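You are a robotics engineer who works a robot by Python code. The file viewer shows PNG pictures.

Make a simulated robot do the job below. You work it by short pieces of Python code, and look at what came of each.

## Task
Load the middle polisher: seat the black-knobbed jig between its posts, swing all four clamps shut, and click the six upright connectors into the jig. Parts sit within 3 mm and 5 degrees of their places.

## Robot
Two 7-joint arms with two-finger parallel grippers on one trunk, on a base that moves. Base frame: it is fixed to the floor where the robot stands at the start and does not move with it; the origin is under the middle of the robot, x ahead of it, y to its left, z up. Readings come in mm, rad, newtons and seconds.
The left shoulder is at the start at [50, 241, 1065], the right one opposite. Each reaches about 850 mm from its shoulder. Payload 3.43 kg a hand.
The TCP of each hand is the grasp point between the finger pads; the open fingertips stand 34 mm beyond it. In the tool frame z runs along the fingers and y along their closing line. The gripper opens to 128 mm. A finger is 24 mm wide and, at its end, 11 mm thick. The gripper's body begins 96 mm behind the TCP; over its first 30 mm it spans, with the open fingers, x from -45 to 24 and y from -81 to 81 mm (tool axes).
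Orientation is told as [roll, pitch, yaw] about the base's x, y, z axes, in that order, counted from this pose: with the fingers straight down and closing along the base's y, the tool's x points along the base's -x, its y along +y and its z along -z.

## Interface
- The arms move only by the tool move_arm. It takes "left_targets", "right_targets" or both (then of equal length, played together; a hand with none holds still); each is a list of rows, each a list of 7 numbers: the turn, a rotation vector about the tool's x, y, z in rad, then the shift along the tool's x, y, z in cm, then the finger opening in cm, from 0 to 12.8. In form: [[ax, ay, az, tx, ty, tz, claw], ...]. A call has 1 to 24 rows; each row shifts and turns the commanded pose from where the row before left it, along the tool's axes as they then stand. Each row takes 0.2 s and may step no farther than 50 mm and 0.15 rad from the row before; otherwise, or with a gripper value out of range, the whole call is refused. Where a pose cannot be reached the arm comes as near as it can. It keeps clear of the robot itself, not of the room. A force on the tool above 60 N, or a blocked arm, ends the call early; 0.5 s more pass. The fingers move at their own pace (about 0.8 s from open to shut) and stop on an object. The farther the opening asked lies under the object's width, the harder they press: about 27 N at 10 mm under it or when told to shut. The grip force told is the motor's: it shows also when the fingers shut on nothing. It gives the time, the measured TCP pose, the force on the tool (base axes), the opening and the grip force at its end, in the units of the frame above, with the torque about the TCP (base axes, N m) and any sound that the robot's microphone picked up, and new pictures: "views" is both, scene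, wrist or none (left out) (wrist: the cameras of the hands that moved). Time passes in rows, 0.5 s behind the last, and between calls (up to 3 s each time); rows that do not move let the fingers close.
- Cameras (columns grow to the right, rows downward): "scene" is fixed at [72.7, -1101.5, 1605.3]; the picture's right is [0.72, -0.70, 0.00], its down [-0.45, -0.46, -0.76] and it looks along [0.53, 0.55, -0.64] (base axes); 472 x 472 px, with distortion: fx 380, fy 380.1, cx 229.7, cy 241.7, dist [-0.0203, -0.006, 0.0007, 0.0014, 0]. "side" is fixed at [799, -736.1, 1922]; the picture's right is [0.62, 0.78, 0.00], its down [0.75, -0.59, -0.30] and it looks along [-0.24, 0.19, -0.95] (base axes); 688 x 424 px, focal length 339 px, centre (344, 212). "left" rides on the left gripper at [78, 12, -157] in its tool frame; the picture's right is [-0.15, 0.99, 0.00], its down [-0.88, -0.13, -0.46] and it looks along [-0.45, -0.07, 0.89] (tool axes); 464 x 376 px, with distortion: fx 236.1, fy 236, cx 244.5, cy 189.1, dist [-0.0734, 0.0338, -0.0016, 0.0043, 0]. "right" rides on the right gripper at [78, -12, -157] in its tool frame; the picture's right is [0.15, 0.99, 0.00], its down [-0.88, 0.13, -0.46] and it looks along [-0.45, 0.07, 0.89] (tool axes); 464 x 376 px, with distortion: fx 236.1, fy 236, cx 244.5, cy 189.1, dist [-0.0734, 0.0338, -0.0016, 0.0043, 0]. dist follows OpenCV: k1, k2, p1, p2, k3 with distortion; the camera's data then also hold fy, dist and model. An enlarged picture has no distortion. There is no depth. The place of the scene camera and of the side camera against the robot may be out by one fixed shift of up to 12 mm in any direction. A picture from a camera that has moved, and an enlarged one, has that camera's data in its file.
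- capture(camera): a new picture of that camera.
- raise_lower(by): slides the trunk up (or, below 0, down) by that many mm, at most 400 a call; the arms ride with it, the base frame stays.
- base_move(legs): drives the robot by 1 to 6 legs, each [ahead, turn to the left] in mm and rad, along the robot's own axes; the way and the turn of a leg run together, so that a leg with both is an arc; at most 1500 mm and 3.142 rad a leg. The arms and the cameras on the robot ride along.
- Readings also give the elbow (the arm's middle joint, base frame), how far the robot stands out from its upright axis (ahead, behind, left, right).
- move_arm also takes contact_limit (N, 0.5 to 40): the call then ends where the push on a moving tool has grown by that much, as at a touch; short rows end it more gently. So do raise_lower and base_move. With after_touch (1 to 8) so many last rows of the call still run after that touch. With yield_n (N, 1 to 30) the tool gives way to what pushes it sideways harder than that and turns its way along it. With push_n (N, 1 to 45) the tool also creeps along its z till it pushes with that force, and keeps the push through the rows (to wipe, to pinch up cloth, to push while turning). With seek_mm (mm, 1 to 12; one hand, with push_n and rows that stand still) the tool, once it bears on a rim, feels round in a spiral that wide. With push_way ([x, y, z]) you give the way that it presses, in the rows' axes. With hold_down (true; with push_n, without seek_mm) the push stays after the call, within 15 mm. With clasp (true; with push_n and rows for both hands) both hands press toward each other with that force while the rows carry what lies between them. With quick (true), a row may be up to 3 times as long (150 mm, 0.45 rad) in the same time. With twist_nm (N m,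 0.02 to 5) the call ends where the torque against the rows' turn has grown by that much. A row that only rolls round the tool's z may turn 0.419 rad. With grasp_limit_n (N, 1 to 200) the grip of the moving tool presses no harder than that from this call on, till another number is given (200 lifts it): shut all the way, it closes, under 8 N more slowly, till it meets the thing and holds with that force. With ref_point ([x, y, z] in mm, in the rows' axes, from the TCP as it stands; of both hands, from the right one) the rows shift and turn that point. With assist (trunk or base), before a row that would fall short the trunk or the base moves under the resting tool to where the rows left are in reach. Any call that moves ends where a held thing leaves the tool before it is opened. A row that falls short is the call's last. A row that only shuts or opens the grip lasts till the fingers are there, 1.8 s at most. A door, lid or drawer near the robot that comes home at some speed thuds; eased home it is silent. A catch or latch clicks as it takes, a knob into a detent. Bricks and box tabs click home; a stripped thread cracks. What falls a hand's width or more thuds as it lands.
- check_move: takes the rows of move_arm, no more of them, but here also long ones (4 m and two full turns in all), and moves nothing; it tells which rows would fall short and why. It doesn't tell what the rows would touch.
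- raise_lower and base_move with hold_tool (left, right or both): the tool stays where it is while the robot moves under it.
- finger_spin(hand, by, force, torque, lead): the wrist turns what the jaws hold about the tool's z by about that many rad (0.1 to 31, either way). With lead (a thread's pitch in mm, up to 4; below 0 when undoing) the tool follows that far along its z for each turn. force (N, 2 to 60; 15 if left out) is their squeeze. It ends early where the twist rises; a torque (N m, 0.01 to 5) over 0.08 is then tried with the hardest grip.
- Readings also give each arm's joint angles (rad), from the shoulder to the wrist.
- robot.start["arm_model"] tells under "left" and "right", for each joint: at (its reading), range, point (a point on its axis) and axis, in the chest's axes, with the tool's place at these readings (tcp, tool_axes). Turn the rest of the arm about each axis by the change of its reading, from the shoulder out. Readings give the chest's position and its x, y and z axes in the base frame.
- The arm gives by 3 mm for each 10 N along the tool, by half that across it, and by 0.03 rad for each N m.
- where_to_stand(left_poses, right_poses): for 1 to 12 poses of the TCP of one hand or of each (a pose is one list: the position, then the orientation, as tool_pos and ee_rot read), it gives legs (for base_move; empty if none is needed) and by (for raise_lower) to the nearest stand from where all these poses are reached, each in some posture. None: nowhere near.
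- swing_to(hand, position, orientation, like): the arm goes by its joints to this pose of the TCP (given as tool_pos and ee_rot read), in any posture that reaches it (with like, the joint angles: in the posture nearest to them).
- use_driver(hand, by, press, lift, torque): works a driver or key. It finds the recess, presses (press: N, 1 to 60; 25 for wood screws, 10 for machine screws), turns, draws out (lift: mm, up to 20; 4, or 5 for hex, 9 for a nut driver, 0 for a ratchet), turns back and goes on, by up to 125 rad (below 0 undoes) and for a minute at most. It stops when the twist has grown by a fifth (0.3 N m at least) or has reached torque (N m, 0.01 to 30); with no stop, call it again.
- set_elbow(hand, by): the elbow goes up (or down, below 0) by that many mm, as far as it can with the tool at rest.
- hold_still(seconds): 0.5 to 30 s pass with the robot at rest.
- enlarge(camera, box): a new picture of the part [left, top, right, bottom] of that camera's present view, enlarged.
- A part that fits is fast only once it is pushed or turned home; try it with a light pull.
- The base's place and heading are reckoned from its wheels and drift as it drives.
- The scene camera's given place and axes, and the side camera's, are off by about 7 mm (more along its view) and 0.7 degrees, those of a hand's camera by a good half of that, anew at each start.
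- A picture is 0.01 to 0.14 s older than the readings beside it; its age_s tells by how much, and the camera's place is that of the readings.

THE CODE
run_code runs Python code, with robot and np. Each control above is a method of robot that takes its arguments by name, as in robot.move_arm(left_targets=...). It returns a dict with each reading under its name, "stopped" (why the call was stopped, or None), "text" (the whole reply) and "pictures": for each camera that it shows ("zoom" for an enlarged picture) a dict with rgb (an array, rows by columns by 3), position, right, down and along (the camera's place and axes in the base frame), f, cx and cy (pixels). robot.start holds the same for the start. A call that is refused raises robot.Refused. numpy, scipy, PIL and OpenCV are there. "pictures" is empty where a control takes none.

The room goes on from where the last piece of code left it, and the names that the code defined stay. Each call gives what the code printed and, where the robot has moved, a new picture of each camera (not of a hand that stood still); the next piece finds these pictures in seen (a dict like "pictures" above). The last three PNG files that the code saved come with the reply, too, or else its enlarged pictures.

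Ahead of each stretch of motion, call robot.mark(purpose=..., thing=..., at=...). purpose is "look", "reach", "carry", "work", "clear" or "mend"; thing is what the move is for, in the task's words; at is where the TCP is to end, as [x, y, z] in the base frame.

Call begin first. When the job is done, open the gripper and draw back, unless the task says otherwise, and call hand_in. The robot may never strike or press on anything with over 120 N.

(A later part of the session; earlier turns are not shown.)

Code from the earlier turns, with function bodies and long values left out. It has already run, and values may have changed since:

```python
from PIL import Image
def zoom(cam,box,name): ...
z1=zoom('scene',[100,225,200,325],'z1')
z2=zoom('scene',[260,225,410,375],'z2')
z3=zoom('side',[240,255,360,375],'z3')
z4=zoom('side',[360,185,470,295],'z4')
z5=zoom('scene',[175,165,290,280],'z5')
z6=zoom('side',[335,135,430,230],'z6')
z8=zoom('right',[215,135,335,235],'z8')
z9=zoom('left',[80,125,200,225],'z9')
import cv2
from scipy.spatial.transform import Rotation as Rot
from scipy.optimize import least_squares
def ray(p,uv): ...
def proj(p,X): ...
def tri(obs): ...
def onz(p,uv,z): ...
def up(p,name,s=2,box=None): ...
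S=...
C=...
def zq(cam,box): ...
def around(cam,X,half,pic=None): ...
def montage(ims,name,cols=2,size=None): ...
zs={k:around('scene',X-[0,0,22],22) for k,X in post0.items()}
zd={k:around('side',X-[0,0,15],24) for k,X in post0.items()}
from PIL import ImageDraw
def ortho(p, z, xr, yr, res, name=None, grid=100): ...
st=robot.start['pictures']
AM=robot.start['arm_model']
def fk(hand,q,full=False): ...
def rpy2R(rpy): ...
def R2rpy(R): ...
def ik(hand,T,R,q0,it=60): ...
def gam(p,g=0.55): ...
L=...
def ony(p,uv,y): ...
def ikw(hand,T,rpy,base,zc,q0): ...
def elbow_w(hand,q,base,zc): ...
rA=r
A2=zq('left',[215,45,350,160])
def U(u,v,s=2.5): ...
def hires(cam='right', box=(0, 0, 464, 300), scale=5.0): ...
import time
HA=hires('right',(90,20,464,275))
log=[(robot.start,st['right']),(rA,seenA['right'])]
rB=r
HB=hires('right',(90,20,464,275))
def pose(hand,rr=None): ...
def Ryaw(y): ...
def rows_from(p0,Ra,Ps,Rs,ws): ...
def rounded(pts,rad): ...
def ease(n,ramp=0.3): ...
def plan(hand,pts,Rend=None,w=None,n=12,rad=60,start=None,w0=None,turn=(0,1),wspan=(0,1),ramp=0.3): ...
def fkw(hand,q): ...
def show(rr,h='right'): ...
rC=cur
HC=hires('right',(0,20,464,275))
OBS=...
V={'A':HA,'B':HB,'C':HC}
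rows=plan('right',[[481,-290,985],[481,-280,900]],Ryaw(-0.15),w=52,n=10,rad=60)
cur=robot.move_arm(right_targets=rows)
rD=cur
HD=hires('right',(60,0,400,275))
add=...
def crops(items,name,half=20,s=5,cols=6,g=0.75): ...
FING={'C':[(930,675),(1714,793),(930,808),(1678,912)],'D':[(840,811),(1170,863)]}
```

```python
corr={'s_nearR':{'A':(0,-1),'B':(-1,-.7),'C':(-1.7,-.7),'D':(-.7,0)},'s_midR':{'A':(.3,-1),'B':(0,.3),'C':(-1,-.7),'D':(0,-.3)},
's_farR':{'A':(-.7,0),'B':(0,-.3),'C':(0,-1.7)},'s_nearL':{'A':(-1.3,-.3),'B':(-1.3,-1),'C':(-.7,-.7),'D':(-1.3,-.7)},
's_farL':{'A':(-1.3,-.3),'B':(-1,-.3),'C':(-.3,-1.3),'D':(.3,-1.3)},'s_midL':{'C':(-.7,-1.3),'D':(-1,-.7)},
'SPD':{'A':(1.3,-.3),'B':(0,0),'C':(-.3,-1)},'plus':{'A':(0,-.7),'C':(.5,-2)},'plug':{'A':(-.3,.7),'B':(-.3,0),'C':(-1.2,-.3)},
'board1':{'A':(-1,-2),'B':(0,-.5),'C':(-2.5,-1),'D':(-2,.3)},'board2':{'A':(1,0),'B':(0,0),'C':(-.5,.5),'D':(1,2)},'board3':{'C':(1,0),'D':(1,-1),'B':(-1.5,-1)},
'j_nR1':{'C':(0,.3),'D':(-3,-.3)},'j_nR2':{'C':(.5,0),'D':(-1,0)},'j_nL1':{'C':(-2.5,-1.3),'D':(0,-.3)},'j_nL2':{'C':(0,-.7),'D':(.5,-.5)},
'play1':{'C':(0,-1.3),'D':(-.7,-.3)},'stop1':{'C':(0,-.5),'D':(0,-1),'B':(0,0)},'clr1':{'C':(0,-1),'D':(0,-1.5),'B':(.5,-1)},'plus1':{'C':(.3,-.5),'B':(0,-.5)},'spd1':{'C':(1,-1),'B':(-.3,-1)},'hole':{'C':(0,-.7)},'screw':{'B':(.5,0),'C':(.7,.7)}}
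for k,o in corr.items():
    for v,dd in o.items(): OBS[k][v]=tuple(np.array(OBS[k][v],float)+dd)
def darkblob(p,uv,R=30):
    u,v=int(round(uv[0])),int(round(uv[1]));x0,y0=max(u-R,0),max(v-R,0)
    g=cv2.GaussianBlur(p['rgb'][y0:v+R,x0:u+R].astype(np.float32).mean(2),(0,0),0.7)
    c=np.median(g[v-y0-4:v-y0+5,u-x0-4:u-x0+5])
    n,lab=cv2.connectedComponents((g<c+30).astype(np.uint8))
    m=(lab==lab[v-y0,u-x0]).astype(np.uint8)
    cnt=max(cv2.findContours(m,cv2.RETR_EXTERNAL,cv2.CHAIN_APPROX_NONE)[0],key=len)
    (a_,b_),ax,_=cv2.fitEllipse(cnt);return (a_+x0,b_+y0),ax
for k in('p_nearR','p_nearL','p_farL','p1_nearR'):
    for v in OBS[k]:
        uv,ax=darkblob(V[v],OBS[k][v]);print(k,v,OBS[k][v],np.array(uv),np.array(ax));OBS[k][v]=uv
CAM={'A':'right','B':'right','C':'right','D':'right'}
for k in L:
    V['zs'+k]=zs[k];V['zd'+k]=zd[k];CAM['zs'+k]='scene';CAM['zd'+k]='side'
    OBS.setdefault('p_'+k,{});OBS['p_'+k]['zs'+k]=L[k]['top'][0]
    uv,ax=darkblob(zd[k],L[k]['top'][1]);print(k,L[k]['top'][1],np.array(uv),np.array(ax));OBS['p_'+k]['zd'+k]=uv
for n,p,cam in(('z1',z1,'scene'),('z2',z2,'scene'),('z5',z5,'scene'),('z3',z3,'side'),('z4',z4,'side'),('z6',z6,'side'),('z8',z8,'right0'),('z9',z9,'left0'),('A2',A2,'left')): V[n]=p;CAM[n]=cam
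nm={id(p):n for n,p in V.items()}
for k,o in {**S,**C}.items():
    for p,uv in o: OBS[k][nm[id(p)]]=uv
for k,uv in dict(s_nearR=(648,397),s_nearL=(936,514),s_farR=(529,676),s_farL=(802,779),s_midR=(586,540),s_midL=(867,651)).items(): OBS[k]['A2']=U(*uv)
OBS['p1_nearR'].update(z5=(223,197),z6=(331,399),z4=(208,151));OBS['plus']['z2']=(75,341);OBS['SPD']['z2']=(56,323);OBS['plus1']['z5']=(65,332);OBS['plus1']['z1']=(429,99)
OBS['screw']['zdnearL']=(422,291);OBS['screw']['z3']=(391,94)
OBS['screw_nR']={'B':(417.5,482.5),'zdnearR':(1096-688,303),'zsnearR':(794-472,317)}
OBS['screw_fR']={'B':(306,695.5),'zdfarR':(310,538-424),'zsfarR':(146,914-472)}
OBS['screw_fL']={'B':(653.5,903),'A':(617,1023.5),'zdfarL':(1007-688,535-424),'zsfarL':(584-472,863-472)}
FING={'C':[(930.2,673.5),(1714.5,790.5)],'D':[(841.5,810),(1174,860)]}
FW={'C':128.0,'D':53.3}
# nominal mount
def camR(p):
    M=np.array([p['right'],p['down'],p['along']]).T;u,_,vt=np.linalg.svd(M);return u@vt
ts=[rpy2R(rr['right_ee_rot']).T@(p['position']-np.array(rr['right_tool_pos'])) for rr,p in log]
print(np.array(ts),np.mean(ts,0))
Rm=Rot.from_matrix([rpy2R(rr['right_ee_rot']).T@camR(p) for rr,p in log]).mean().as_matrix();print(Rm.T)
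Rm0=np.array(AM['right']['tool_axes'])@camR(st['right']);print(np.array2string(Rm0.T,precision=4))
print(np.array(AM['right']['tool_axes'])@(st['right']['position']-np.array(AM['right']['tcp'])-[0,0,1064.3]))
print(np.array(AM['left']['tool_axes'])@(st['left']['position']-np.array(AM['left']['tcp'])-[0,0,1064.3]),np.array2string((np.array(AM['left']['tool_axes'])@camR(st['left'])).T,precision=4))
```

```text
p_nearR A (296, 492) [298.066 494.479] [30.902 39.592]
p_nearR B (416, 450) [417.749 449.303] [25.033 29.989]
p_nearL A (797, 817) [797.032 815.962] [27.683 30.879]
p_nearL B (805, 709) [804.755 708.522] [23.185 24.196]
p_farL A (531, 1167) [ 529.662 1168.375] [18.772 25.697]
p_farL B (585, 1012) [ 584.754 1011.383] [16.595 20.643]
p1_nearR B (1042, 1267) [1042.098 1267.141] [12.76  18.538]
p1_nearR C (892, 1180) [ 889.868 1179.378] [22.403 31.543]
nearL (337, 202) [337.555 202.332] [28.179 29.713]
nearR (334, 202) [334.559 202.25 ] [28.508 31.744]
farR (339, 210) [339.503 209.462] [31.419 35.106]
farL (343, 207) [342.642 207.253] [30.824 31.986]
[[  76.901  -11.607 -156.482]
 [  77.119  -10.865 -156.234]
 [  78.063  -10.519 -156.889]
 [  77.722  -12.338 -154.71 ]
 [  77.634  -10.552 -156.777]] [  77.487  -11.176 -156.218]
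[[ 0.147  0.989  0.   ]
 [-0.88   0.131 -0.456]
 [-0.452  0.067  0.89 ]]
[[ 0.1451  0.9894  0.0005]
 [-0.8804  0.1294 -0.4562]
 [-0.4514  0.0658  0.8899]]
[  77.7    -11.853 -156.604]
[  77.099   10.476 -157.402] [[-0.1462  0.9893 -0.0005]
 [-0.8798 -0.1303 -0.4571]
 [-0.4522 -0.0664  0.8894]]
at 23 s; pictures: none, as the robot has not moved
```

```python
TM=np.array([77.6,-11.55,-156.6])
RM=camR(dict(right=[0.1465,0.9892,0],down=[-0.8801,0.1303,-0.4566],along=[-0.4517,0.0669,0.8897]))
def toolpose_from_cam(p):
    R=camR(p)@RM.T;return np.array(p['position'])-R@TM,R
def fuse(rr,p):
    t1,R1=toolpose_from_cam(p);t2,R2=pose('right',rr)
    return (t1+t2)/2,Rot.from_matrix([R1,R2]).mean().as_matrix()
RR={'A':rA,'B':rB,'C':rC,'D':rD,'z8':robot.start}
def pin(p,Rc,tc,X):
    c=(np.atleast_2d(X)-tc)@Rc;return np.c_[c[:,0]/c[:,2]*p['f']+p['cx'],c[:,1]/c[:,2]*p['f']+p['cy']]
def BA(mode='cam',usefing=True,verbose=True,jt=0.5,jr=0.001):
    keys=[k for k in OBS if len(OBS[k])>=2]
    hv=[v for v in V if CAM.get(v,'') in('right','right0','left','left0')]
    idx={};n=0
    for name,m in [('right',6),('left',6),('scene',6),('side',6),('drift',3),('fing',3)]+[('j'+v,6) for v in hv]+[('P'+k,3) for k in keys]:
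        idx[name]=slice(n,n+m);n+=m
    x0=np.zeros(n);x0[idx['drift']]=[-10,-16,0]
    for k in keys: x0[idx['P'+k]]=tri([(V[v],uv) for v,uv in OBS[k].items()])[0]
    nom={}
    for v in CAM:
        p=V[v];nom[v]=(np.array(p['position']),camR(p))
        if v in RR and mode!='cam':
            t,R=fuse(RR[v],p) if mode=='fuse' else pose('right',RR[v]);nom[v]=(t+R@TM,R@RM)
    def cams(x):
        d=x[idx['drift']];Rd=Rot.from_euler('z',d[2]/1000).as_matrix();out={}
        for v,cn in CAM.items():
            t,R=nom[v];m=x[idx[cn.rstrip('0')]]
            if v in hv: m=m+x[idx['j'+v]]
            t=t+R@m[:3];R=R@Rot.from_rotvec(m[3:]/1000).as_matrix()
            if cn not in('right','left'): t=Rd@t+[d[0],d[1],0];R=Rd@R
            out[v]=(R,t)
        return out
    def res(x,detail=False):
        cs=cams(x);out=[];lab=[]
        for k in keys:
            for v,uv in OBS[k].items():
                sg=2.5 if k[:2] in('c_','kn') else 1.0
                if v in('z1','z6','z2','z5','z4'): sg*=1.5
                if v[:2] in('zs','zd'): sg*=2
                out.append((pin(V[v],*cs[v],x[idx['P'+k]])[0]-uv)/sg);lab.append(k+':'+v)
        m=x[idx['right']];tc=TM+RM@m[:3];Rc=RM@Rot.from_rotvec(m[3:]/1000).as_matrix();f=x[idx['fing']]
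        for v,uvs in FING.items():
            for sy,uv in zip((-1,1),uvs):
                out.append((pin(V[v],Rc,tc,[12+f[0],sy*(FW[v]/2+f[1]),34+f[2]])[0]-uv)*(0.7 if usefing else 1e-4));lab.append('fing'+v)
        if detail: return lab,out
        for cn in('right','left'): out.append(x[idx[cn]]/[3,3,3,6,6,6])
        for cn in('scene','side'): out.append(x[idx[cn]]/[8,8,10,12,12,12])
        out.append(x[idx['drift']]/50);out.append(f/[1,1,1])
        for v in hv: out.append(x[idx['j'+v]]/np.r_[[jt]*3,[jr*1000]*3])
        for grp in (['p_nearR','p_nearL','p_farL','p_farR'],[k for k in keys if k[:2]=='s_'],[k for k in keys if k[:5]=='screw'],['board1','board2','board3']):
            z=np.array([x[idx['P'+k]][2] for k in grp]);out.append((z-z.mean())/0.2)
        return np.concatenate(out)
    s=least_squares(res,x0,loss='soft_l1',f_scale=2.0)
    cov=np.linalg.inv(s.jac.T@s.jac);sd=np.sqrt(np.diag(cov))
    print(mode,'cost',s.cost)
    for name in idx:
        if verbose or name in('right','fing','drift','Pknob','Pp_nearR','Pp_farL'): print('  ',name,s.x[idx[name]],'+-',sd[idx[name]].round(1))
    lab,out=res(s.x,True)
    print([(l,o.round(1)) for l,o in zip(lab,out) if np.abs(o).max()>2 or l[:4]=='fing'])
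    return {k:s.x[i] for k,i in idx.items()},cams(s.x)
t0=time.time()
sol,CS=BA('cam');print(time.time()-t0)
_=BA('fuse',verbose=False);_=BA('tool',verbose=False)
```

```text
cam cost 982.7432640315692
   right [ -2.064  -2.318   6.494   0.06  -10.105  -7.915] +- [0.3 1.  1.4 1.9 1.3 1.5]
   left [-1.002 -0.99  -3.752  1.532 -4.14   1.205] +- [2.  2.3 2.  4.1 3.4 2.8]
   scene [ 0.418 -2.765 15.645 -6.375  3.352 -8.487] +- [3.3 3.1 2.2 2.8 2.9 2.7]
   side [ 2.695  7.132  3.533  4.288 -8.141  2.534] +- [4.1 3.7 2.1 3.4 3.5 4. ]
   drift [-9.786 -8.114 -7.227] +- [1.3 1.7 3.1]
   fing [ 0.099  0.918 -0.406] +- [0.9 0.3 1. ]
   jA [-0.374 -0.277 -0.126  0.874 -0.156  0.131] +- [0.4 0.4 0.4 0.9 0.8 0.7]
   jB [ 0.036 -0.021  0.651 -0.702 -2.067 -0.631] +- [0.4 0.4 0.5 0.8 0.9 0.7]
   jC [ 0.502  0.599 -0.521 -0.319  1.124  0.374] +- [0.5 0.5 0.4 0.8 0.9 0.6]
   jD [-0.363 -0.426  0.231  0.568 -0.272  0.048] +- [0.5 0.5 0.4 1.  0.9 0.7]
   jz8 [ 0.198  0.137 -0.16  -0.401  0.687  0.196] +- [0.5 0.5 0.5 1.  1.  1. ]
   jz9 [-0.229 -0.006 -0.063 -0.014 -0.57   0.003] +- [0.5 0.5 0.5 1.  1.  1. ]
   jA2 [ 0.199 -0.021 -0.026  0.056  0.45   0.031] +- [0.5 0.5 0.5 1.  1.  1. ]
   Pknob [ 484.839 -282.493  797.794] +- [1.2 0.8 1.9]
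   Ps_nearR [ 440.838 -318.133  772.596] +- [1.1 0.6 1.6]
   Ps_midR [ 478.327 -324.126  772.588] +- [1.1 0.6 1.6]
   Ps_farR [ 516.001 -329.972  772.569] +- [1.1 0.6 1.6]
   Ps_nearL [ 453.599 -234.941  772.486] +- [1.1 0.7 1.6]
   Ps_farL [ 528.694 -246.874  772.542] +- [1.1 0.7 1.6]
   Pc_nearR [ 416.922 -426.397  806.549] +- [1.1 0.6 1.6]
   Pc_nearL [ 423.083 -386.569  806.091] +- [1.1 0.6 1.6]
   Pc_midR [ 461.522 -433.048  806.631] +- [1.1 0.6 1.6]
   Pc_midL [ 467.512 -393.287  806.664] +- [1.1 0.6 1.7]
   Pc_farR [ 506.07  -439.624  807.175] +- [1.1 0.6 1.6]
   Pc_farL [ 512.137 -400.136  807.03 ] +- [1.1 0.6 1.7]
   PSPD [ 552.369 -779.67   832.516] +- [1.1 0.6 1.7]
   Pplus [ 549.873 -801.109  832.946] +- [1.2 0.6 1.7]
   Pplug [ 709.471 -595.939  756.733] +- [1.1 0.7 1.8]
   Pboard1 [ 376.928 -445.009  756.562] +- [1.2 0.6 1.5]
   Pboard2 [ 538.602 -469.664  756.763] +- [1.1 0.6 1.5]
   Ps_midL [ 491.144 -240.976  772.482] +- [1.1 0.7 1.6]
   Pboard3 [ 416.586 -188.266  756.66 ] +- [1.1 0.8 1.5]
   Pj_nR1 [ 395.289 -338.988  760.276] +- [1.1 0.6 2. ]
   Pj_nR2 [ 402.593 -348.94   761.644] +- [1.1 0.6 2. ]
   Pj_nL1 [ 416.606 -201.998  762.004] +- [1.2 1.4 3.9]
   Pj_nL2 [ 426.416 -195.563  765.179] +- [1.2 1.5 4. ]
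   Pplay1 [ 586.353 -483.548  832.792] +- [1.1 0.7 1.6]
   Pstop1 [ 588.474 -461.797  832.96 ] +- [1.  0.5 1.5]
   Pclr1 [ 590.792 -440.386  833.084] +- [1.  0.5 1.5]
   Pplus1 [ 595.325 -397.443  833.175] +- [1.1 0.6 1.7]
   Pspd1 [ 597.424 -375.74   833.162] +- [1.1 0.7 1.8]
   Phole [ 657.209 -246.374  766.454] +- [1.5 0.8 2.2]
   Pp_nearR [ 597.36  -918.903  993.866] +- [1.1 0.7 1.6]
   Pp_nearL [ 615.654 -761.665  993.8  ] +- [1.  0.5 1.6]
   Pp_farL [ 778.134 -780.387  993.823] +- [1.2 0.7 1.6]
   Pp1_nearR [ 646.489 -515.469  992.014] +- [1.2 0.6 1.7]
   Pscrew [ 644.75  -758.189  933.273] +- [1.  0.6 1.6]
   Pp_farR [ 759.508 -937.792  993.799] +- [1.3 0.8 1.6]
   Pscrew_nR [ 624.972 -929.266  933.212] +- [1.2 0.7 1.6]
   Pscrew_fR [ 730.141 -941.462  933.249] +- [1.2 0.8 1.6]
   Pscrew_fL [ 750.136 -770.236  933.239] +- [1.1 0.7 1.6]
[('p1_nearR:B', array([ 238.1, -234.1])), ('p1_nearR:z5', array([2.9, 1.5])), ('fingC', array([0.2, 0.5])), ('fingC', array([-0. , -0.4])), ('fingD', array([-0.2,  0.3])), ('fingD', array([ 0. , -0.4]))]
13.551755905151367
fuse cost 977.2542596916696
   right [ -2.056  -2.229   6.461   0.489 -10.099  -8.206] +- [0.3 1.  1.4 1.9 1.2 1.5]
   drift [-9.004 -9.164 -6.978] +- [1.3 1.7 3.1]
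   fing [ 0.106  0.924 -0.424] +- [0.9 0.3 1. ]
   Pknob [ 484.779 -282.732  798.054] +- [1.1 0.7 1.9]
   Pp_nearR [ 597.393 -919.121  994.278] +- [1.1 0.7 1.6]
   Pp_farL [ 778.042 -780.642  994.23 ] +- [1.1 0.7 1.6]
[('p1_nearR:B', array([ 238.2, -233.7])), ('p1_nearR:z5', array([2.9, 1.4])), ('fingC', array([0.2, 0.4])), ('fingC', array([-0. , -0.4])), ('fingD', array([-0.2,  0.2])), ('fingD', array([ 0. , -0.3]))]
tool cost 977.2230713603507
   right [-2.091 -2.136  6.427  0.857 -9.895 -8.488] +- [0.3 1.  1.4 1.9 1.2 1.5]
   drift [ -8.227 -10.246  -6.74 ] +- [1.3 1.7 3.1]
   fing [ 0.099  0.93  -0.449] +- [0.9 0.3 1. ]
   Pknob [ 484.75  -282.935  798.314] +- [1.1 0.7 1.9]
   Pp_nearR [ 597.472 -919.328  994.678] +- [1.1 0.6 1.6]
   Pp_farL [ 777.995 -780.882  994.625] +- [1.1 0.6 1.6]
[('p1_nearR:B', array([ 238.3, -233.3])), ('p1_nearR:z5', array([3. , 1.3])), ('fingC', array([0.2, 0.3])), ('fingC', array([-0.1, -0.3])), ('fingD', array([-0.2,  0.2])), ('fingD', array([ 0. , -0.3]))]
at 23 s; pictures: none, as the robot has not moved
```

```python
del OBS['p1_nearR']['B']
sol,CS=BA('fuse')
def cal(v):
    R,t=CS[v];p=dict(V[v]);p.update(position=t,right=R[:,0],down=R[:,1],along=R[:,2]);return p
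def fitrect(pts,signs):
    pts=np.array(pts)[:,:2];signs=np.array(signs,float)
    def f(x):
        c,s=np.cos(x[2]),np.sin(x[2]);return ((signs*x[3:5])@np.array([[c,s],[-s,c]])+x[:2]-pts).ravel()
    s=least_squares(f,[*pts.mean(0),-0.1,50,50]);return s.x,np.abs(s.fun).max()
SG={'nearR':(-1,-1),'midR':(0,-1),'farR':(1,-1),'nearL':(-1,1),'midL':(0,1),'farL':(1,1)}
PK=['nearR','nearL','farL','farR']
print('posts',fitrect([sol['Pp_'+k] for k in PK],[SG[k] for k in PK]))
print('sockets',fitrect([sol['Ps_'+k] for k in SG],list(SG.values())))
print('conn',fitrect([sol['Pc_'+k] for k in SG],list(SG.values())))
def orthoF(p,c,yaw,z,half,res,g=0.7):
    hx,hy=np.broadcast_to(half,(2,))
    xs=np.arange(hx,-hx-1e-6,-res);ys=np.arange(hy,-hy-1e-6,-res);X,Y=np.meshgrid(xs,ys,indexing='ij')
    cs,sn=np.cos(yaw),np.sin(yaw)
    pts=np.stack([c[0]+cs*X.ravel()-sn*Y.ravel(),c[1]+sn*X.ravel()+cs*Y.ravel(),np.full(X.size,z)],1)
    uv=pin(p,camR(p),np.array(p['position']),pts).astype(np.float32)
    im=cv2.remap(p['rgb'],uv[:,0].reshape(X.shape),uv[:,1].reshape(X.shape),cv2.INTER_CUBIC)
    return Image.fromarray((255*(im/255.)**g).astype(np.uint8))
JG=fitrect([sol['Ps_'+k] for k in SG],list(SG.values()))[0]
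for k,(uc,ud) in {'nearR':((1530.5,393.7),(827,564)),'midR':((1503,494),(811.5,726.5)),'nearL':((1737,440.3),(1186.3,622.5)),'midL':((1702.3,537.5),(1150.3,779.3))}.items():
    print('hole',k,tri([(cal('C'),uc),(cal('D'),ud)]),[onz(cal('D'),ud,z)[:2]-sol['Ps_'+k][:2] for z in(762,764,766)])
montage([orthoF(cal(v),JG[:2],JG[2],764,95,0.25) for v in('C','D','A','z1')],'m1')
```

```text
fuse cost 31.0512217547489
   right [-2.133 -2.086  6.633  1.086 -9.856 -7.534] +- [0.3 1.  1.4 1.9 1.2 1.5]
   left [-0.912 -1.172 -3.384  2.083 -4.329  2.028] +- [2.  2.3 1.9 4.1 3.4 2.8]
   scene [-1.126 -3.861 15.035 -7.238  3.619 -8.469] +- [3.3 3.1 2.1 2.8 2.9 2.7]
   side [-2.64  -0.009  3.052 -0.955 -3.473 -1.661] +- [3.9 3.4 2.  3.1 3.3 3.9]
   drift [-8.802 -8.838 -7.561] +- [1.3 1.7 3.1]
   fing [ 0.034  0.905 -0.376] +- [0.9 0.3 1. ]
   jA [-0.345 -0.154 -0.136  0.678 -0.317 -0.412] +- [0.4 0.4 0.4 0.8 0.8 0.7]
   jB [ 0.06  -0.031  0.386 -0.07  -1.021 -0.098] +- [0.4 0.4 0.4 0.8 0.8 0.7]
   jC [ 0.145  0.241 -0.024 -0.423  0.709  0.008] +- [0.4 0.4 0.4 0.8 0.8 0.6]
   jD [-0.043 -0.316 -0.015  0.475 -0.161  0.501] +- [0.4 0.5 0.4 0.9 0.9 0.7]
   jz8 [ 0.116  0.237 -0.15  -0.656  0.46   0.201] +- [0.5 0.5 0.5 1.  1.  1. ]
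   jz9 [-0.174 -0.083 -0.076  0.164 -0.466  0.04 ] +- [0.5 0.5 0.5 1.  1.  1. ]
   jA2 [ 0.148  0.051 -0.006 -0.107  0.346  0.016] +- [0.5 0.5 0.5 1.  1.  1. ]
   Pknob [ 484.787 -282.663  798.025] +- [1.1 0.7 1.9]
   Ps_nearR [ 440.764 -318.267  772.859] +- [1.1 0.6 1.5]
   Ps_midR [ 478.232 -324.272  772.842] +- [1.1 0.5 1.5]
   Ps_farR [ 515.898 -330.14   772.82 ] +- [1.1 0.6 1.5]
   Ps_nearL [ 453.548 -235.119  772.763] +- [1.1 0.6 1.5]
   Ps_farL [ 528.6   -247.075  772.795] +- [1.1 0.6 1.5]
   Pc_nearR [ 416.854 -426.495  806.749] +- [1.1 0.6 1.6]
   Pc_nearL [ 423.023 -386.68   806.319] +- [1.1 0.6 1.6]
   Pc_midR [ 461.438 -433.162  806.778] +- [1.1 0.6 1.6]
   Pc_midL [ 467.437 -393.412  806.839] +- [1.1 0.6 1.6]
   Pc_farR [ 505.976 -439.753  807.271] +- [1.1 0.6 1.6]
   Pc_farL [ 512.049 -400.274  807.154] +- [1.1 0.6 1.6]
   PSPD [ 552.156 -779.899  832.727] +- [1.1 0.6 1.6]
   Pplus [ 549.651 -801.333  833.17 ] +- [1.1 0.6 1.6]
   Pplug [ 709.264 -596.231  756.779] +- [1.1 0.7 1.8]
   Pboard1 [ 376.809 -445.105  756.756] +- [1.2 0.6 1.5]
   Pboard2 [ 538.458 -469.795  756.915] +- [1.1 0.5 1.5]
   Ps_midL [ 491.056 -241.174  772.753] +- [1.1 0.6 1.5]
   Pboard3 [ 416.545 -188.392  756.845] +- [1.1 0.8 1.5]
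   Pj_nR1 [ 395.215 -339.094  760.683] +- [1.1 0.6 2. ]
   Pj_nR2 [ 402.513 -349.043  762.017] +- [1.1 0.6 2. ]
   Pj_nL1 [ 416.539 -202.339  762.831] +- [1.1 1.4 3.9]
   Pj_nL2 [ 426.34  -195.896  765.924] +- [1.1 1.5 4. ]
   Pplay1 [ 586.352 -483.79   832.689] +- [1.1 0.7 1.6]
   Pstop1 [ 588.458 -462.003  832.905] +- [1.  0.5 1.5]
   Pclr1 [ 590.779 -440.589  833.037] +- [1.  0.5 1.5]
   Pplus1 [ 595.295 -397.636  833.268] +- [1.  0.6 1.7]
   Pspd1 [ 597.442 -375.929  833.163] +- [1.1 0.6 1.7]
   Phole [ 657.286 -246.549  766.259] +- [1.5 0.7 2.2]
   Pp_nearR [ 597.097 -919.026  994.554] +- [1.1 0.6 1.6]
   Pp_nearL [ 615.333 -762.012  994.524] +- [1.  0.5 1.6]
   Pp_farL [ 777.513 -780.736  994.523] +- [1.1 0.6 1.6]
   Pp1_nearR [ 643.682 -514.671  994.625] +- [1.1 0.5 1.6]
   Pscrew [ 644.525 -758.392  933.5  ] +- [1.  0.6 1.6]
   Pp_farR [ 759.133 -938.065  994.495] +- [1.3 0.8 1.6]
   Pscrew_nR [ 624.896 -929.466  933.449] +- [1.2 0.7 1.6]
   Pscrew_fR [ 730.056 -941.69   933.477] +- [1.2 0.8 1.6]
   Pscrew_fL [ 749.918 -770.489  933.481] +- [1.1 0.6 1.6]
[('fingC', array([0.1, 0.6])), ('fingC', array([ 0. , -0.5])), ('fingD', array([-0.2,  0.3])), ('fingD', array([ 0. , -0.4]))]
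posts (array([ 687.269, -849.96 ,   -0.116,   81.602,   79.117]), np.float64(0.07895964052249838))
sockets (array([ 484.683, -282.675,   -0.154,   38.016,   42.039]), np.float64(0.1762562684089346))
conn (array([ 464.463, -413.296,   -0.15 ,   45.04 ,   20.073]), np.float64(0.12743135727754407))
hole nearR (array([ 440.724, -318.522,  764.245]), array([0.104, 0.104])) [array([ 0.344, -0.517]), array([ 0.093, -0.267]), array([-0.158, -0.017])]
hole midR (array([ 478.208, -324.338,  764.426]), array([0.032, 0.032])) [array([ 0.631, -0.41 ]), array([ 0.116, -0.119]), array([-0.398,  0.173])]
hole nearL (array([ 453.433, -235.547,  764.938]), array([0.096, 0.096])) [array([0.476, 0.105]), array([ 0.135, -0.23 ]), array([-0.206, -0.564])]
hole midL (array([ 490.994, -241.333,  764.76 ]), array([0.12, 0.12])) [array([0.877, 0.318]), array([0.272, 0.024]), array([-0.334, -0.269])]
at 23 s; pictures: m1.png
```

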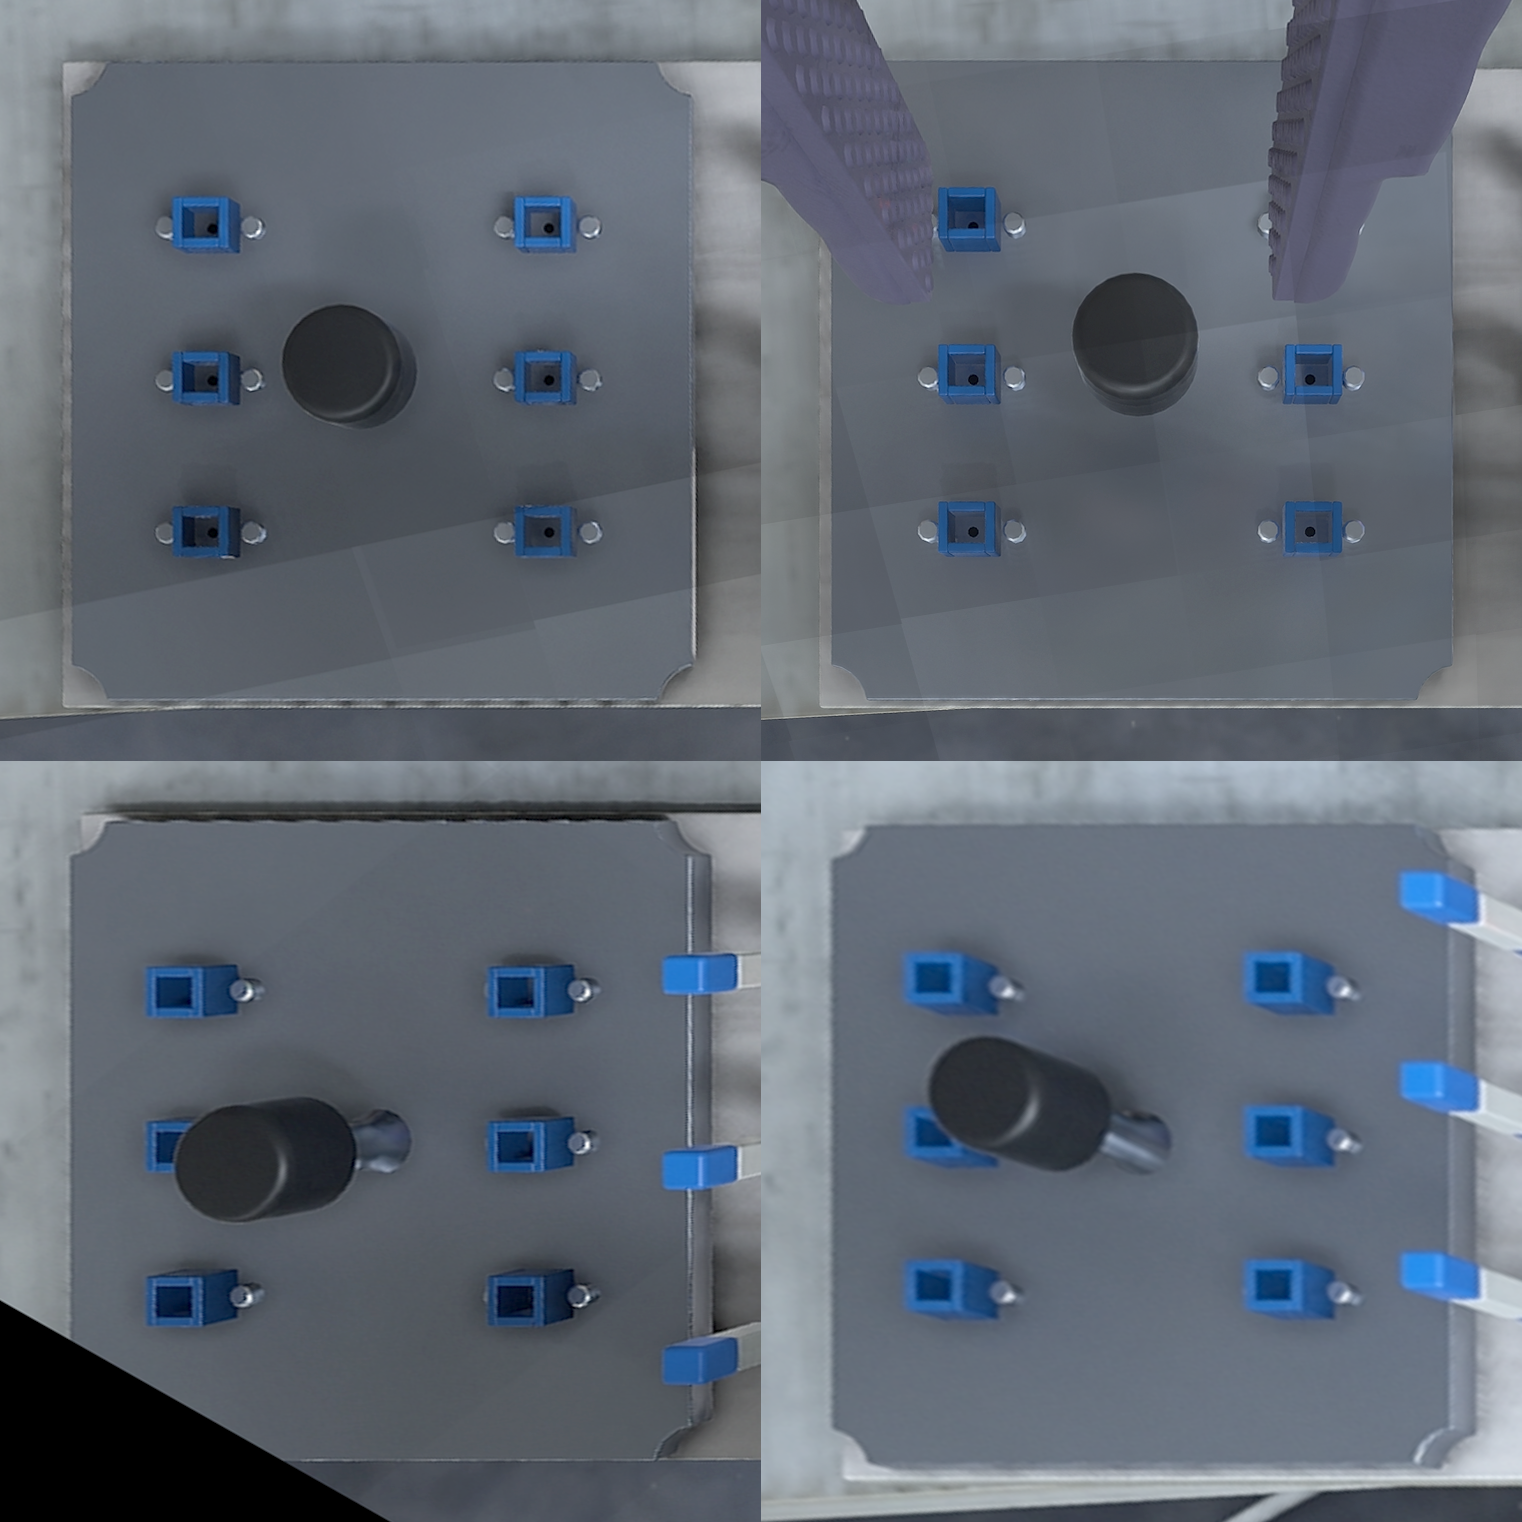

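```python
PO=fitrect([sol['Pp_'+k] for k in PK],[SG[k] for k in PK])[0];ZP=994.5
def loc(F,x,y,z=0):
    c,s=np.cos(F[2]),np.sin(F[2]);return np.array([F[0]+c*x-s*y,F[1]+s*x+c*y,z])
def post(k,z=ZP): return loc(PO,SG[k][0]*PO[3],SG[k][1]*PO[4],z)
def circ(c,r,z,n=60): 
    a=np.linspace(0,2*np.pi,n);return np.c_[c[0]+r*np.cos(a),c[1]+r*np.sin(a),np.full(n,z)]
def P2(p,X): return pin(p,camR(p),np.array(p['position']),np.array(X,float))
def overlay(p,curves,size=600,pad=20,g=0.8,dots=True,box=None):
    uvs=[P2(p,c) for c in curves];al=np.vstack(uvs) if box is None else np.array(box,float).reshape(2,2)
    c=(al.min(0)+al.max(0))/2;h=(al.max(0)-al.min(0)).max()/2+pad;s=size/(2*h)
    M=np.array([[s,0,size/2-s*c[0]],[0,s,size/2-s*c[1]]])
    im=Image.fromarray((255*(cv2.warpAffine(p['rgb'],M,(size,size),flags=cv2.INTER_CUBIC)/255.)**g).astype(np.uint8));d=ImageDraw.Draw(im)
    cols=[(255,0,0),(0,255,0),(255,255,0),(255,0,255),(0,255,255),(255,128,0)]
    for i,uv in enumerate(uvs):
        q=[tuple(x) for x in (uv-c)*s+size/2]
        if dots:
            for x,y in q: d.rectangle([x-.5,y-.5,x+.5,y+.5],fill=cols[i%6])
        else: d.line(q,fill=cols[i%6])
    return im
prof=[(9.5,ZP-1),(10,ZP-19),(10,ZP-29),(16.5,ZP-38),(16.5,933.3)]
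montage([overlay(cal(v),[circ(post(k),r,z) for r,z in prof]) for v,k in[('zsnearR','nearR'),('zsfarL','farL'),('A','farL'),('A','nearR'),('C','nearL'),('zdfarL','farL')]],'m1',3)
for k,d in L.items():
    for n,(s_,d_) in d.items():
        X,e=tri([(cal('zs'+k),s_),(cal('zd'+k),d_)]);dd=X-post(k);print(k,n,X,e,np.hypot(*dd[:2]),np.degrees(np.arctan2(dd[1],dd[0])-PO[2]))
X,e=tri([(cal('A'),(546,527)),(cal('zdnearR'),(1163-688,42))]);dd=X-post('nearR');print(X,e,np.hypot(*dd[:2]),np.degrees(np.arctan2(dd[1],dd[0])-PO[2]))
```

```text
nearL top [ 615.133 -762.117  994.709] [0.192 0.192] 0.2995138061980764 -135.28246793935278
nearL tip [ 574.862 -805.291  971.889] [0.493 0.493] 59.33616277806206 -126.40853823645281
nearR top [ 596.842 -919.08   994.972] [0.156 0.156] 0.22065748173697564 180.4144711134888
nearR tail [ 604.625 -942.917  970.552] [0.184 0.184] 24.98502157006696 -65.73511734628514
farR top [ 759.29  -938.152  994.203] [0.119 0.119] 0.20466609389447615 -47.05442474765822
farR tip [ 783.414 -882.966  971.799] [0.456 0.456] 60.12570643928007 72.86329900446394
farR tail [ 749.424 -961.023  970.704] [0.008 0.008] 25.012447210457957 -106.28473116473069
farL top [ 777.571 -780.665  994.577] [0.091 0.091] 0.1776190585599712 64.3128879700937
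farL tail [ 770.632 -756.611  970.02 ] [0.084 0.084] 25.15307199321527 112.43448221027612
[ 579.868 -861.851  972.12 ] [0.307 0.307] 59.77896130418509 113.35899954982361
at 23 s; pictures: m1.png
```

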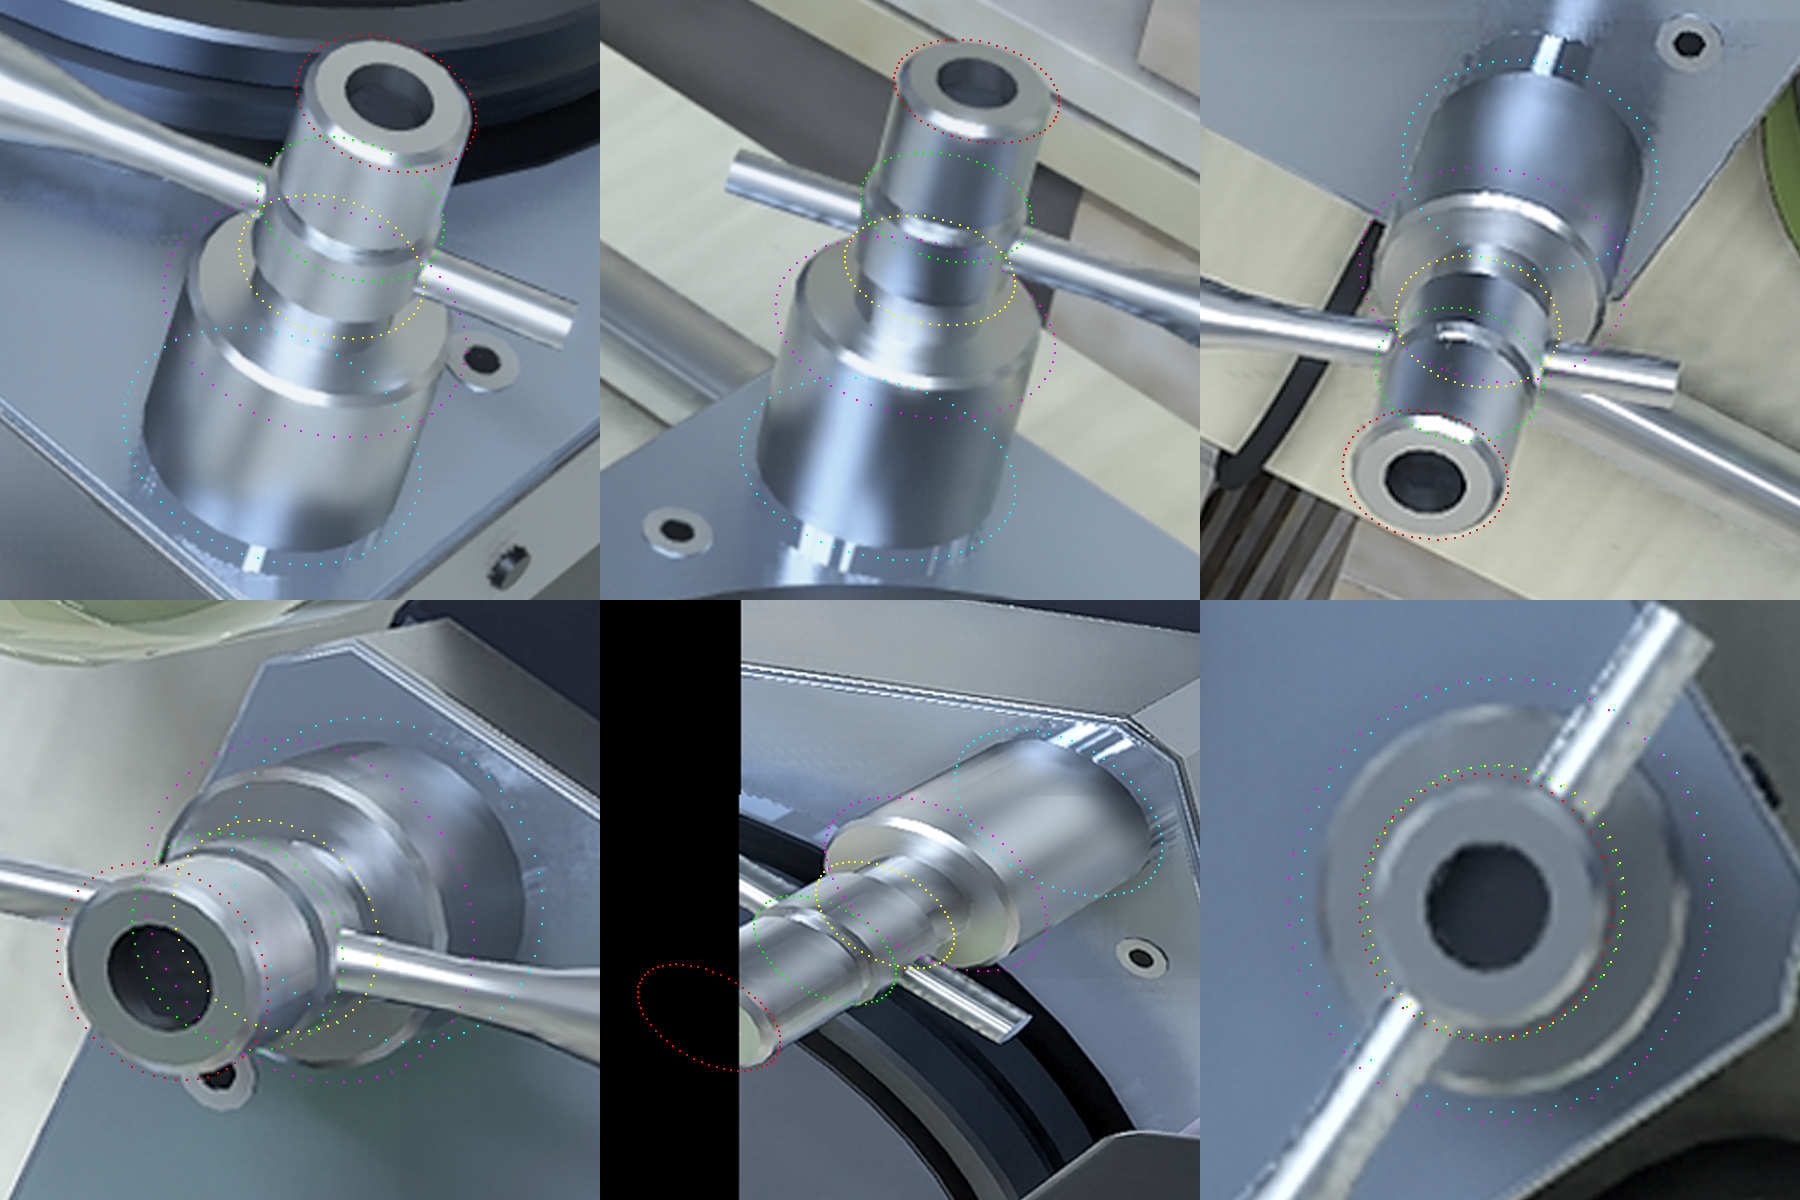

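```python
def setmount(m):
    global TMc,RMc
    TMc=TM+RM@m[:3];RMc=RM@Rot.from_rotvec(m[3:]/1000).as_matrix()
setmount(sol['right'])
def tool_of(pc):
    R=camR(pc)@RMc.T;return np.array(pc['position'])-R@TMc,R
def calp(p,rr):
    t,R=fuse(rr,p);q=dict(p);Rc=R@RMc;q.update(position=t+R@TMc,right=Rc[:,0],down=Rc[:,1],along=Rc[:,2]);return q
def toolcam(p):
    q=dict(p);q.update(position=TMc,right=RMc[:,0],down=RMc[:,1],along=RMc[:,2]);return q
t,R=tool_of(cal('D'));print(t,R2rpy(R))
robot.mark(purpose="reach",thing="black-knobbed jig",at=[484.7,-282.7,808])
rows=plan('right',[[484.7,-282.7,850],[484.7,-282.7,808]],Ryaw(-0.154),w=42,n=7,rad=20,start=(t,R),wspan=(0,0.4))
rows+=[[0,0,0,0,0,0,4.2],[0,0,0,0,0,0,0]]
cur=robot.move_arm(right_targets=rows);show(cur);rE=cur
HE=hires('right',(60,0,400,275));V['E']=HE;CAM['E']='right';RR['E']=rE
Image.fromarray(HE['rgb']).save('HE.png')
```

```text
[ 482.096 -280.347  898.822] [ 0.003  0.003 -0.149]
t 25.5 stopped: None
   right_tool_pos [484.7, -282.4, 808.1]
   right_ee_rot [-0.003, -0.002, -0.157]
   right_contact_force [0.2, 0.7, 0.6]
   right_mean force [0.46, 0.03, -0.12]
   right_moment [0.05, -0.04, 0.01]
   right_gripper_width 27.7
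   right_finger_force 26.6
   right_joint angles [1.506, -0.072, -1.885, 1.41, -1.588, 1.26, -1.145]
   right_elbow [540.0, -558.7, 1139.2]
   right joints allow a turn about the tool's z of [4.189, -1.745]
   chest position [135.7, -493.9, 1164.2]
at 26 s; pictures: scene, right, side, HE.png
```

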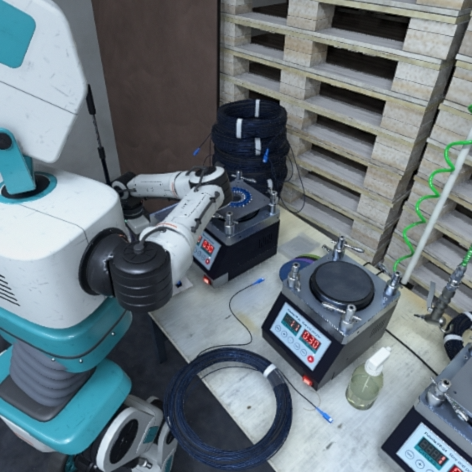

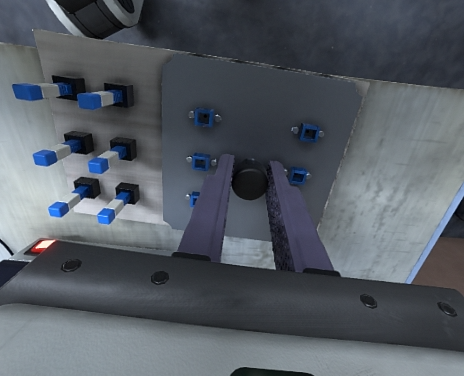

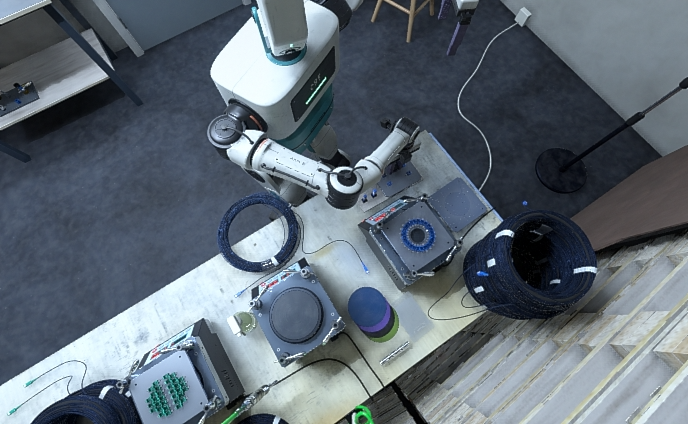

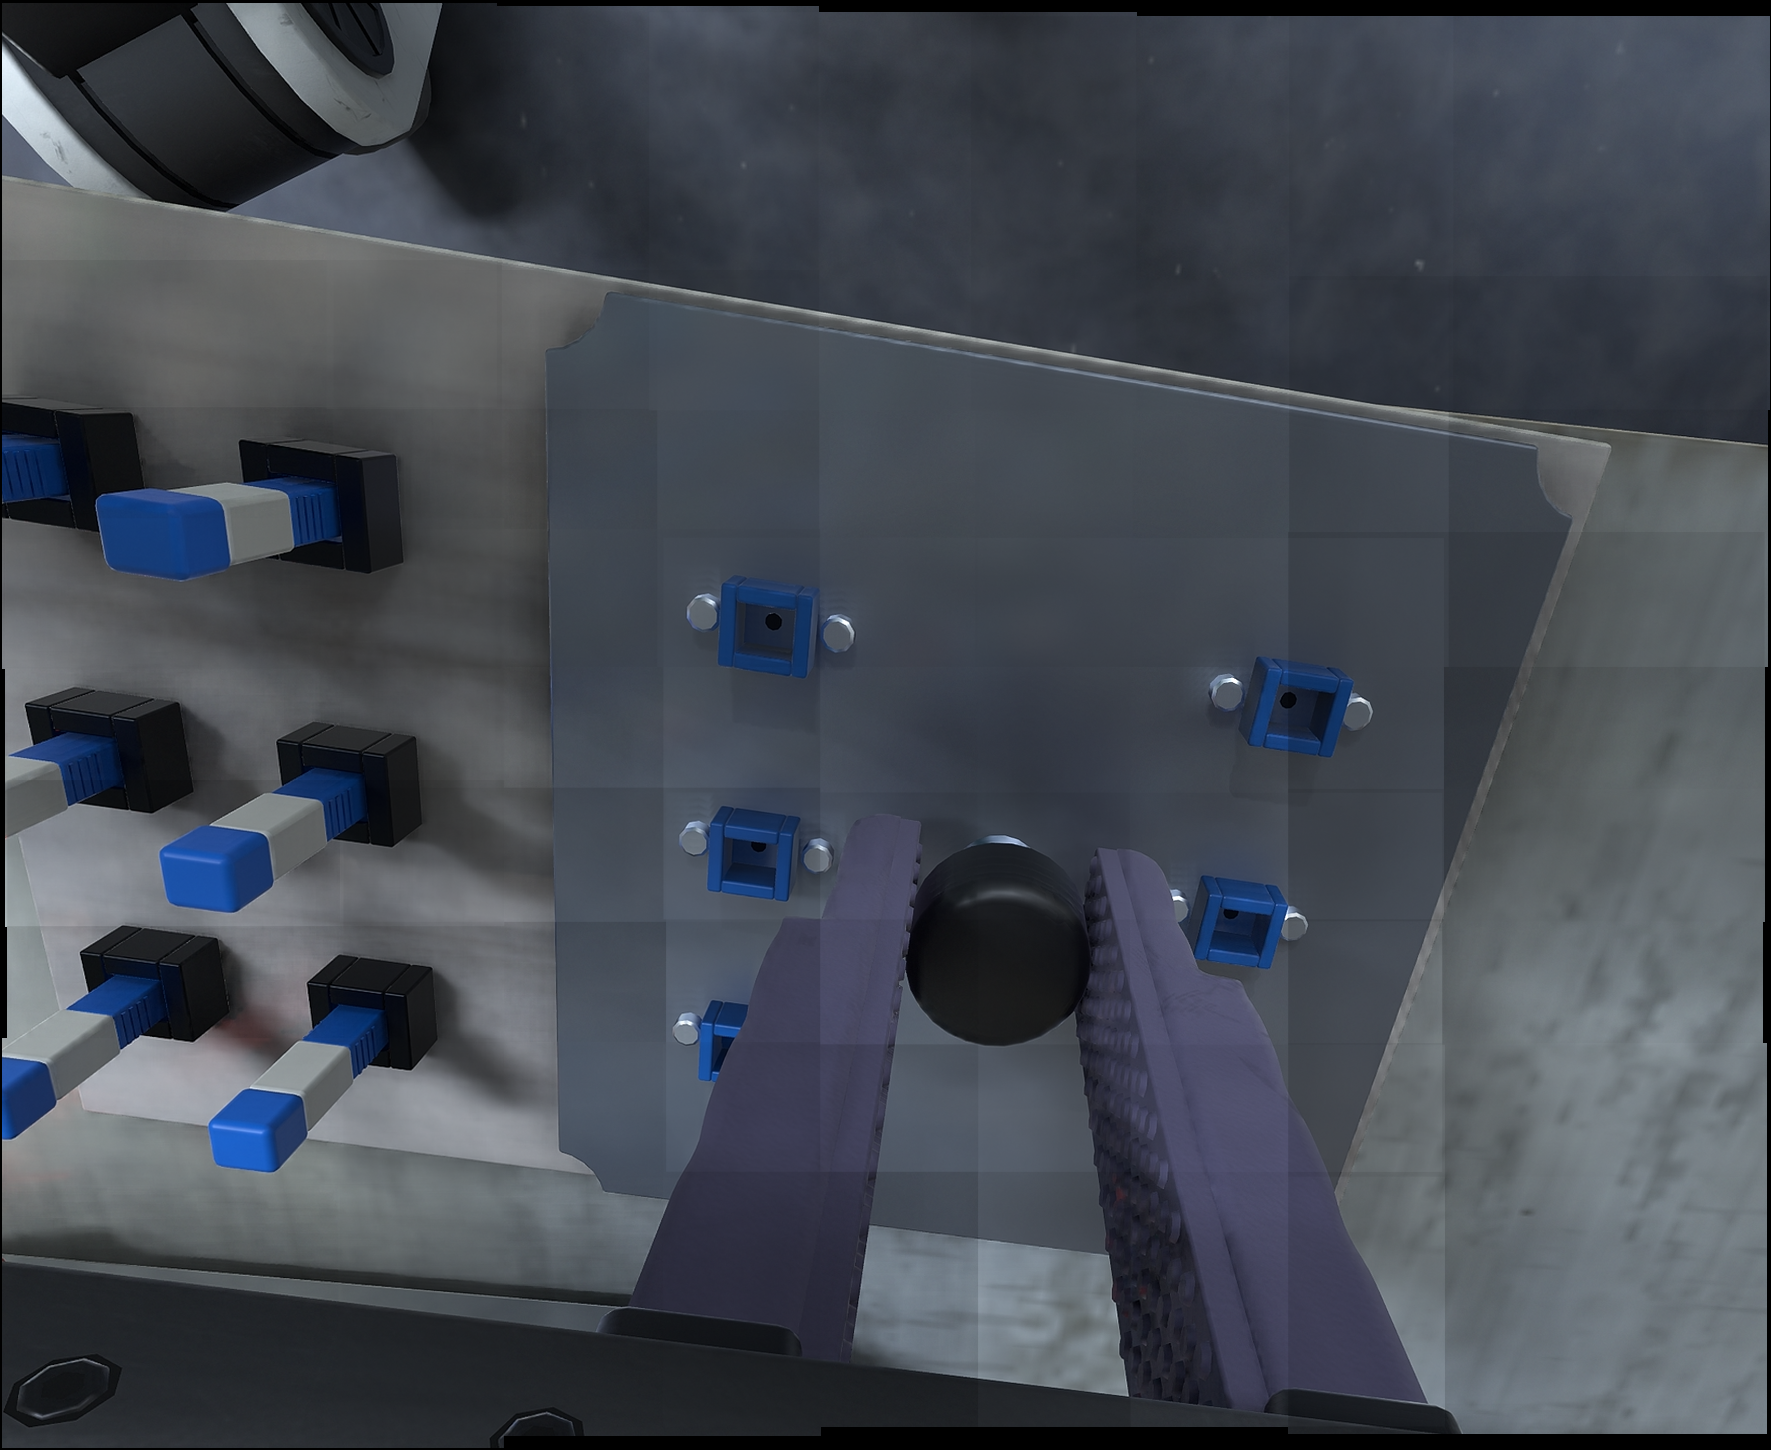

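```python
CS['E']=(camR(calp(HE,rE)),calp(HE,rE)['position'])
CN=fitrect([sol['Pc_'+k] for k in SG],list(SG.values()))[0]
def rect(c,yaw,hx,hy,z,n=12):
    F=[c[0],c[1],yaw];cs=[loc(F,a*hx,b*hy,z) for a,b in[(-1,-1),(1,-1),(1,1),(-1,1),(-1,-1)]]
    return np.vstack([np.linspace(cs[i],cs[i+1],n) for i in range(4)])
def con(k,z=807): return loc(CN,SG[k][0]*45,SG[k][1]*20,z)
ims=[orthoF(cal(v),con(k),CN[2],806.5,12,0.05) for v,k in[('C','nearR'),('C','nearL'),('E','midL'),('D','midL')]]
ims+=[orthoF(cal(v),sol['Ps_'+k],JG[2],772.8,12,0.05) for v,k in[('E','nearR'),('E','nearL'),('D','nearR'),('E','midL')]]
montage(ims,'m1',4)
rows=plan('right',[[482,-284,990],[500,-560,1090],[687.3,-850,1085],[687.3,-850,1058]],Ryaw(PO[2]),w=0,w0=0,n=24,rad=[110,150,25],turn=(0.2,0.9),ramp=0.2)
print(plan.Ps,np.linalg.norm(np.array(rows)[:,3:6],axis=1))
print(robot.check_move(right_targets=rows)['text'])
```

```text
[[ 484.634 -282.439  812.567]
 [ 484.438 -282.555  825.757]
 [ 484.113 -282.748  847.67 ]
 [ 483.658 -283.018  878.308]
 [ 483.321 -286.768  917.232]
 [ 483.677 -300.401  956.666]
 [ 484.917 -325.218  990.148]
 [ 486.925 -358.928 1014.696]
 [ 489.392 -397.341 1031.066]
 [ 492.167 -436.672 1045.178]
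 [ 497.451 -476.254 1057.753]
 [ 505.898 -515.88  1068.278]
 [ 517.537 -555.219 1076.6  ]
 [ 532.284 -593.93  1082.637]
 [ 549.962 -631.696 1086.374]
 [ 570.348 -668.233 1087.843]
 [ 592.752 -703.61  1087.524]
 [ 615.471 -738.786 1086.917]
 [ 638.19  -773.963 1086.311]
 [ 659.349 -806.723 1085.746]
 [ 675.854 -832.278 1085.127]
 [ 685.632 -847.418 1074.755]
 [ 687.277 -849.964 1062.258]
 [ 687.3   -850.    1058.   ]] [0.447 1.319 2.192 3.064 3.911 4.173 4.17  4.175 4.183 4.188 4.187 4.186 4.186 4.186 4.187 4.187 4.188 4.188 4.188 3.9   3.043 2.079 1.286 0.426]
every row is in reach
at 26 s; pictures: scene, side, m1.png
```

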